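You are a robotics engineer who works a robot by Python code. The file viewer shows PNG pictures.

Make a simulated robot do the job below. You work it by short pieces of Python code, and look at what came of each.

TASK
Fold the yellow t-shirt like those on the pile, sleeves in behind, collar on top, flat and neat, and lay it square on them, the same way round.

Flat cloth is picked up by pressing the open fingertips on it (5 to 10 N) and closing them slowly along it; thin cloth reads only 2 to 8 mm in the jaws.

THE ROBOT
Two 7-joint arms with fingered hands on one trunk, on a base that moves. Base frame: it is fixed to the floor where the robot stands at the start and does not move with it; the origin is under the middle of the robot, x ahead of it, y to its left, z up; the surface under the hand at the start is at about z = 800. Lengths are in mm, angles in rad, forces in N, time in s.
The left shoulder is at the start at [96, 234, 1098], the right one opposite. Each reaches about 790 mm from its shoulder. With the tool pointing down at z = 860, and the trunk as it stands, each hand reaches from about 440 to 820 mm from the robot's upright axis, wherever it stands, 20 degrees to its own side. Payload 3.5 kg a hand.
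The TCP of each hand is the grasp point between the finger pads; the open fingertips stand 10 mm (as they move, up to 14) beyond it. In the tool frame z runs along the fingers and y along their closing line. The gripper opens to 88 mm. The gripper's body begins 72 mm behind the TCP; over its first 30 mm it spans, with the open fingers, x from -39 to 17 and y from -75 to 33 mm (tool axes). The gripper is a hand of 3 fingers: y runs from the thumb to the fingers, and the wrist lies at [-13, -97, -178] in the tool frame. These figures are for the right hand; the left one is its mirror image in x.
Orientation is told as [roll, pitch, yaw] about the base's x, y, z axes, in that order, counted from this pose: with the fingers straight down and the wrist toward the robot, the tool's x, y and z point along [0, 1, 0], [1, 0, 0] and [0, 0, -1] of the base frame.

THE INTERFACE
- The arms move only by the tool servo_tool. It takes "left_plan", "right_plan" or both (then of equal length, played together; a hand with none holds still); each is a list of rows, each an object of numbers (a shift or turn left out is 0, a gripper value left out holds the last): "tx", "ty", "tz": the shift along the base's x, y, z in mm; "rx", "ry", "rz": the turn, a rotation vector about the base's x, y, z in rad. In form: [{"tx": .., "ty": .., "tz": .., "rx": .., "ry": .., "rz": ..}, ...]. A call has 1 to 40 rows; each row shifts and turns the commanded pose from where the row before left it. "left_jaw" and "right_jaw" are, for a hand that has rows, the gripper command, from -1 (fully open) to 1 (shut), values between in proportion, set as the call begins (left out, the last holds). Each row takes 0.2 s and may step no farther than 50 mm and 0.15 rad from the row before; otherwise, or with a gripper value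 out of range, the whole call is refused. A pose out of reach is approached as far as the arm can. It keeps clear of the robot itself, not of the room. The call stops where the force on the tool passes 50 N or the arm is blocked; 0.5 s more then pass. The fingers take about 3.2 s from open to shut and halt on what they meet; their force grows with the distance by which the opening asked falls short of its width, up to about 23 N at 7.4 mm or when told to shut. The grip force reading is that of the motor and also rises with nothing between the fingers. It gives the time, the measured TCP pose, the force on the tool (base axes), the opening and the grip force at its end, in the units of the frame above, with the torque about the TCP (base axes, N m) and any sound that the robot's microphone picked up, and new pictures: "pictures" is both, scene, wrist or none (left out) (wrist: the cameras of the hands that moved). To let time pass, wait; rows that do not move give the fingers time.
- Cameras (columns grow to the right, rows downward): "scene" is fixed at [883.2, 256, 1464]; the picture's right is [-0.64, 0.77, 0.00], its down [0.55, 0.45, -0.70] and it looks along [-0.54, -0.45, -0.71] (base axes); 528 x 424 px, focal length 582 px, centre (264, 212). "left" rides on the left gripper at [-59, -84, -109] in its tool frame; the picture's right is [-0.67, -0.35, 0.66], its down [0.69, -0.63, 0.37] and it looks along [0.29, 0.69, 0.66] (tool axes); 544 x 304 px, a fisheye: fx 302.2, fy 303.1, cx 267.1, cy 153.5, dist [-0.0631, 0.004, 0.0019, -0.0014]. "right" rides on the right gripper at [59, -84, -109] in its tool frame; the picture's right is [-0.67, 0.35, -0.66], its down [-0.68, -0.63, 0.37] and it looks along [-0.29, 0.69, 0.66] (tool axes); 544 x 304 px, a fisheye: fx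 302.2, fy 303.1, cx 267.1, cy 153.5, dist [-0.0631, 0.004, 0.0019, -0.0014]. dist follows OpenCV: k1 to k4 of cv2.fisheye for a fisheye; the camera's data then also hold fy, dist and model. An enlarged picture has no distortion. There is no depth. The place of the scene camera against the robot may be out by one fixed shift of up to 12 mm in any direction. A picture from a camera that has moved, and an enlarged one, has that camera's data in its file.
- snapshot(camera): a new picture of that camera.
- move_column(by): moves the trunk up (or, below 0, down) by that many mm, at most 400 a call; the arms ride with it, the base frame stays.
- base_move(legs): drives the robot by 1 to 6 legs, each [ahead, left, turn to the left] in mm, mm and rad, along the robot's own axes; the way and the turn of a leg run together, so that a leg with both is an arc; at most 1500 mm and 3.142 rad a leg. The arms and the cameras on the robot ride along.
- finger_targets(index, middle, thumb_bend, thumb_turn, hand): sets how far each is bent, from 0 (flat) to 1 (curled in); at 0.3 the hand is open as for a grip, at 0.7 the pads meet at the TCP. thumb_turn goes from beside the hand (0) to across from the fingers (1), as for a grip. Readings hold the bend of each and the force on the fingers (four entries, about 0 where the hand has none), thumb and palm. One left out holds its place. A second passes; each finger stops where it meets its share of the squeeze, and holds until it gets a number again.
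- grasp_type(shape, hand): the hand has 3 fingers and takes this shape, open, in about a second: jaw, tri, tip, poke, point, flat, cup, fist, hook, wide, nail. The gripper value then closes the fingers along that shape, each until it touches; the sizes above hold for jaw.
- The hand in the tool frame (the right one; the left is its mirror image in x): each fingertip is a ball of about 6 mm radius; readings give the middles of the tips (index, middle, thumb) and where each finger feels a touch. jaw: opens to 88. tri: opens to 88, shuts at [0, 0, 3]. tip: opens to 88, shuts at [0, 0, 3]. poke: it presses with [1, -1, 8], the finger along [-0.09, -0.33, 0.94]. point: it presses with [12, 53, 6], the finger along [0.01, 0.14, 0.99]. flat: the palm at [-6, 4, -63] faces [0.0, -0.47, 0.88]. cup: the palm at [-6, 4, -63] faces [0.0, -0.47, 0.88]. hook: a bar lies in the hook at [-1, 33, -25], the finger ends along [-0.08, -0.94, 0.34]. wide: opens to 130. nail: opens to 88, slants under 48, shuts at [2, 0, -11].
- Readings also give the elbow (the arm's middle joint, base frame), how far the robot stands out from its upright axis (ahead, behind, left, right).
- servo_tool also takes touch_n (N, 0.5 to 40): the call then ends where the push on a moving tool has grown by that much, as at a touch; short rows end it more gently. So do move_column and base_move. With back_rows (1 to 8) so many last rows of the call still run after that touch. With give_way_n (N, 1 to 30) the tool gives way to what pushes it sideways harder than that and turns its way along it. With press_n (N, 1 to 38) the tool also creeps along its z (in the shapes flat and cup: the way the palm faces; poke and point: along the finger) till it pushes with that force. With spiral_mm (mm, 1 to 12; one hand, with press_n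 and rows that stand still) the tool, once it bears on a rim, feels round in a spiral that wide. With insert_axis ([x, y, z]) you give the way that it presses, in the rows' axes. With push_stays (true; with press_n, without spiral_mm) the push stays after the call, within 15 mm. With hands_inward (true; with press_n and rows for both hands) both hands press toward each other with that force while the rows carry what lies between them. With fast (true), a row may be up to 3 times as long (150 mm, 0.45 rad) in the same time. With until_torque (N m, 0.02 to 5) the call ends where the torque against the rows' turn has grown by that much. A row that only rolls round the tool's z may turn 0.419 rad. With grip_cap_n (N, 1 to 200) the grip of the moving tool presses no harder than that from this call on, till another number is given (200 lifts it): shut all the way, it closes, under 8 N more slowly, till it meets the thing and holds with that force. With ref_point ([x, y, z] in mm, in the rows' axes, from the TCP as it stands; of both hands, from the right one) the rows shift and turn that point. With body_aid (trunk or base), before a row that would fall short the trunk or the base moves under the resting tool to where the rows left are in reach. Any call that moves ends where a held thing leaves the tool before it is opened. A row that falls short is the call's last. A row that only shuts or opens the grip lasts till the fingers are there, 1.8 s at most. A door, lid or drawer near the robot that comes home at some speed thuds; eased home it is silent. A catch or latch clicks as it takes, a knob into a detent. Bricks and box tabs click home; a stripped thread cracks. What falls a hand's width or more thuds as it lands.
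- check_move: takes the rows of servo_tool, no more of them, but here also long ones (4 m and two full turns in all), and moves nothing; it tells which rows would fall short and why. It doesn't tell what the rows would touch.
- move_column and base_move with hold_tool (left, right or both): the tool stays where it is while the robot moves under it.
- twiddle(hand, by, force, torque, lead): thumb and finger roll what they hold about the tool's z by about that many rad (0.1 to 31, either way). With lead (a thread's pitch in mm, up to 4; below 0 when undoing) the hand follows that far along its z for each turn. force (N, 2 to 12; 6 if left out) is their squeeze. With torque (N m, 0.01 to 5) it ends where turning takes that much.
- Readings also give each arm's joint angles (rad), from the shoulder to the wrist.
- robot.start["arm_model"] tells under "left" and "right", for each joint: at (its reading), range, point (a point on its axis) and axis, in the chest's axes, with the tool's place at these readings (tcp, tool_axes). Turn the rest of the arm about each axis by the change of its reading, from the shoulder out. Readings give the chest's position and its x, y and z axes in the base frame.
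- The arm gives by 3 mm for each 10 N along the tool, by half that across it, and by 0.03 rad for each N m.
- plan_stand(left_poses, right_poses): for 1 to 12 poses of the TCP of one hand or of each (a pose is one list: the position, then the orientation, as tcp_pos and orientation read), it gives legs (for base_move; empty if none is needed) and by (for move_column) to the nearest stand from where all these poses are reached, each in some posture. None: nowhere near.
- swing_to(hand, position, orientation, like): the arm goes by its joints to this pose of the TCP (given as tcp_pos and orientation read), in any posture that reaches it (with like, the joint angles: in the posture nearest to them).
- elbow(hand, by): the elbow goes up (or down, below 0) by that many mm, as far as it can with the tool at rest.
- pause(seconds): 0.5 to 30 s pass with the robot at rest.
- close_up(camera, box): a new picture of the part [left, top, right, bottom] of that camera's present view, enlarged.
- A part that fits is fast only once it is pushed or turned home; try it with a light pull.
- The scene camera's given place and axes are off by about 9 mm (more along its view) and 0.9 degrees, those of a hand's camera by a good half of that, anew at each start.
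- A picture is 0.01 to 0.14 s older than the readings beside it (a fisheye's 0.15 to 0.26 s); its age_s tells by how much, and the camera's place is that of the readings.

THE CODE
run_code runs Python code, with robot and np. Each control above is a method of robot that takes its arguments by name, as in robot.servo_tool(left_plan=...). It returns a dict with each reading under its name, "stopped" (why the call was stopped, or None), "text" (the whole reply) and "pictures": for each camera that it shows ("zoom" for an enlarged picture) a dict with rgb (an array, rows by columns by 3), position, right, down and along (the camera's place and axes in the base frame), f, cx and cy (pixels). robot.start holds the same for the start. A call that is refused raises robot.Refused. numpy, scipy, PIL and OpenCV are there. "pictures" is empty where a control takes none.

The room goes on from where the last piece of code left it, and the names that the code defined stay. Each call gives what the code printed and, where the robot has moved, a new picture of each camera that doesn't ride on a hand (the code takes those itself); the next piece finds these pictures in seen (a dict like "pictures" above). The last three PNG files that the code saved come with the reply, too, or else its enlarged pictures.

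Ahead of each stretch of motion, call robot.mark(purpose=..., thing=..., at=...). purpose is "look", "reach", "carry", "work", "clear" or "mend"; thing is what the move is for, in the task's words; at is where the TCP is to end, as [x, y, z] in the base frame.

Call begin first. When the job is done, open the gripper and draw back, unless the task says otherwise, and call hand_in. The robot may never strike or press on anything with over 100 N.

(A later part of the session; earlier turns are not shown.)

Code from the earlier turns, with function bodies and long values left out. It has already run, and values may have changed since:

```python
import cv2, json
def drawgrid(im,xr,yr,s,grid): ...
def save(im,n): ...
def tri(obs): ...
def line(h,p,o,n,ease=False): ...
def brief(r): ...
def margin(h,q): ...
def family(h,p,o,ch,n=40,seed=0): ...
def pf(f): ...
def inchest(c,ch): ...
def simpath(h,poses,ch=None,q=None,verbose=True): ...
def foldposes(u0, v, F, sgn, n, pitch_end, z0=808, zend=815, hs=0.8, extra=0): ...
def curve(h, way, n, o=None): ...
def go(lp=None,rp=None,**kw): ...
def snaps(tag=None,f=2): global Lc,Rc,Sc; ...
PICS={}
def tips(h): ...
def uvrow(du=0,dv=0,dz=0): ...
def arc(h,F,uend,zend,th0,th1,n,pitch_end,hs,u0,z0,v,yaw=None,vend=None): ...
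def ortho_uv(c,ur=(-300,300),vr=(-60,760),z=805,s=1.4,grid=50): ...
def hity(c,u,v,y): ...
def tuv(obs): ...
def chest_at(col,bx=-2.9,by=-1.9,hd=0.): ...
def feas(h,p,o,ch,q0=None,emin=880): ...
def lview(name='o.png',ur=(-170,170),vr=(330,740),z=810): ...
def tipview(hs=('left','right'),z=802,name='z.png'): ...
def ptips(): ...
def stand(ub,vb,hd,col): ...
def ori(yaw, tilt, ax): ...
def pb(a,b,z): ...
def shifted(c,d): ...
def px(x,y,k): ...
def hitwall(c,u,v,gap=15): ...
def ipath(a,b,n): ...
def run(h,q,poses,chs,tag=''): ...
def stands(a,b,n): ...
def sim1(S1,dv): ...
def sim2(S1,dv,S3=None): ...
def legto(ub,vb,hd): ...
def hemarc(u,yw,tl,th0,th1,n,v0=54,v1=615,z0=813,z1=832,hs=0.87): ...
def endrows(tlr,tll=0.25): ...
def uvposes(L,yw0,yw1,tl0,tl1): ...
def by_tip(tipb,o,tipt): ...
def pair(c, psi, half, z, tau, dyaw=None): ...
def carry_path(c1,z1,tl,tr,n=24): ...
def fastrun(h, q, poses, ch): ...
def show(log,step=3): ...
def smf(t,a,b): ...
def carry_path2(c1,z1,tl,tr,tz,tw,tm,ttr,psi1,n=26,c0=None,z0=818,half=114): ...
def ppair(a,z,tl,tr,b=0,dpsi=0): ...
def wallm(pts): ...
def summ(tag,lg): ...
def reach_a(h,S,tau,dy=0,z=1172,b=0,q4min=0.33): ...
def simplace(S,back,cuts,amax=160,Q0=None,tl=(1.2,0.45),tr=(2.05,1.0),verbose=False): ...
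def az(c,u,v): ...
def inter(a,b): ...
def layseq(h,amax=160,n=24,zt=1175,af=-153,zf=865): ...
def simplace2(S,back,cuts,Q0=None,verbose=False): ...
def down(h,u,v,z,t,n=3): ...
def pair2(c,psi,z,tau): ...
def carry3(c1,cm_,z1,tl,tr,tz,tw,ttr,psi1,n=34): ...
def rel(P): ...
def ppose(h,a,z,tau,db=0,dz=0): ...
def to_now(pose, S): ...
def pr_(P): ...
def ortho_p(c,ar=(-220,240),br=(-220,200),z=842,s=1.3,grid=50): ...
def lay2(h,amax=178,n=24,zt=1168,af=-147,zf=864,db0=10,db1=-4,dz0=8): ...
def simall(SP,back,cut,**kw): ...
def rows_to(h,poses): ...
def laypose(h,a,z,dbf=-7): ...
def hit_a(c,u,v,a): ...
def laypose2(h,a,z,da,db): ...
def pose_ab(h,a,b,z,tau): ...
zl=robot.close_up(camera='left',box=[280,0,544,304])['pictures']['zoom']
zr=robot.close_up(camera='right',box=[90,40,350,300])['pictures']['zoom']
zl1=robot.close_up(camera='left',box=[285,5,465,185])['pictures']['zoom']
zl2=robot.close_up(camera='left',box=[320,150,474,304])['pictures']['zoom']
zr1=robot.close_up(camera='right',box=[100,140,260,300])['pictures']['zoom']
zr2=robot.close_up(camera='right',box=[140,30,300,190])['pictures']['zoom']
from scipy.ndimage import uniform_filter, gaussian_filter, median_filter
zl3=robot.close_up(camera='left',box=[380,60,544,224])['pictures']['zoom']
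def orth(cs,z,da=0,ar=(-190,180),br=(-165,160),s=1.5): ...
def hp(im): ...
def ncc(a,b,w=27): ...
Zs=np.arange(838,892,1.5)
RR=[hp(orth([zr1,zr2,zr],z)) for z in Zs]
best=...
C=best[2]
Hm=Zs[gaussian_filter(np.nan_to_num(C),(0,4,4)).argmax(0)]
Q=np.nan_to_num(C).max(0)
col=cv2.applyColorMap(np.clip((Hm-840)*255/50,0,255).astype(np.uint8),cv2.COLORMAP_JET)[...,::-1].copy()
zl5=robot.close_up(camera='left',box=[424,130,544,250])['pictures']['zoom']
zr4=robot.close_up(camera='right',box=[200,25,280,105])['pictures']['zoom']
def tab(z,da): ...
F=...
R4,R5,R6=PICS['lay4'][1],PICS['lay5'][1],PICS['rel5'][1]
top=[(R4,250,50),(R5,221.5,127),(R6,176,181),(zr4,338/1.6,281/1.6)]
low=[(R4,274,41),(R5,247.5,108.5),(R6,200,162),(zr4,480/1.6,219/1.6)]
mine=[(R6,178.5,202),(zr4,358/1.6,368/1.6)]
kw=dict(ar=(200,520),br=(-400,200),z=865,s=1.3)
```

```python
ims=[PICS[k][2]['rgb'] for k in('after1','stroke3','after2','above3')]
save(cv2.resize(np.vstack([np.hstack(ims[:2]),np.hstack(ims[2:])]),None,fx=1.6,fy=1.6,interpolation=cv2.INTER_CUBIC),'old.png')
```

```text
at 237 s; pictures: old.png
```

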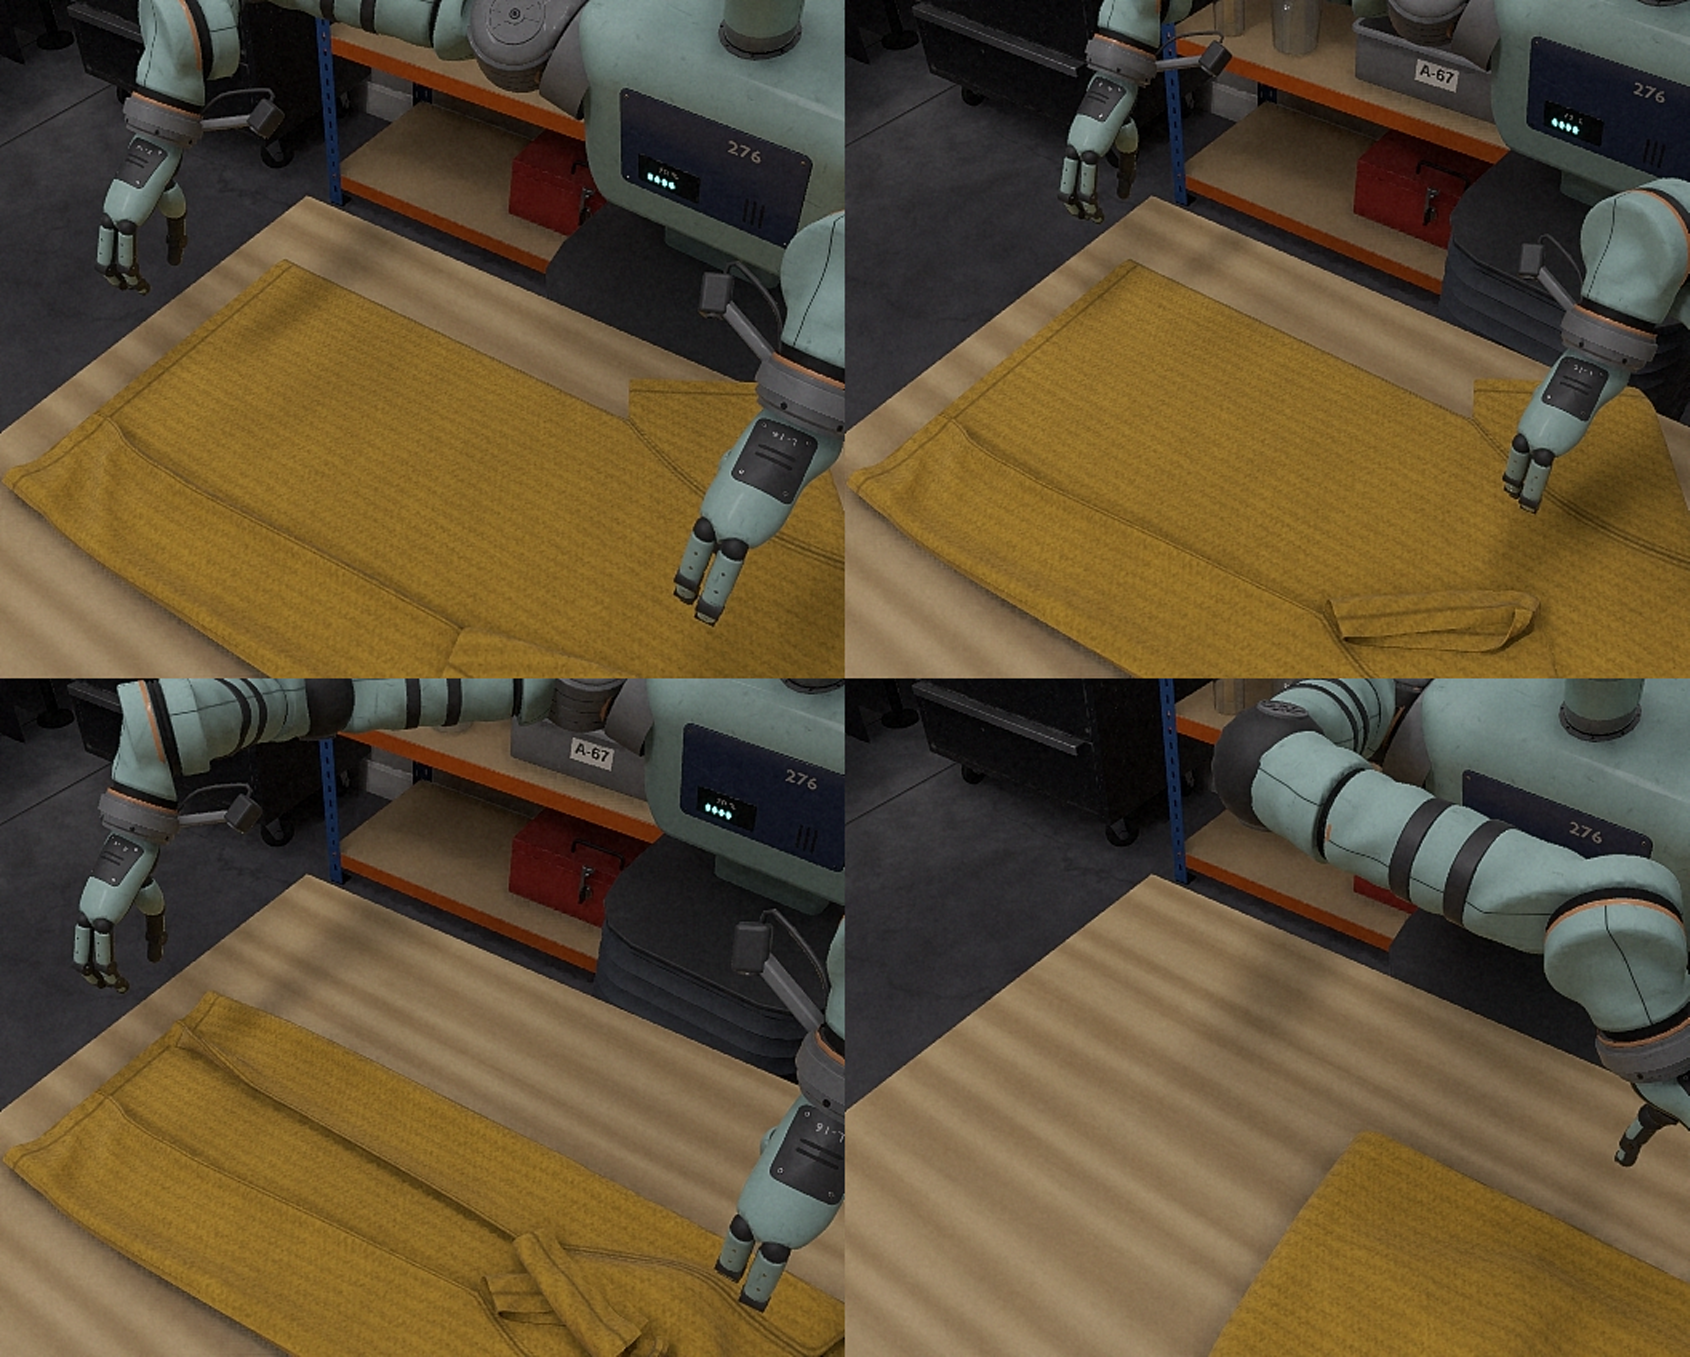

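Request:
hand_in()

```text
Handed in.
```

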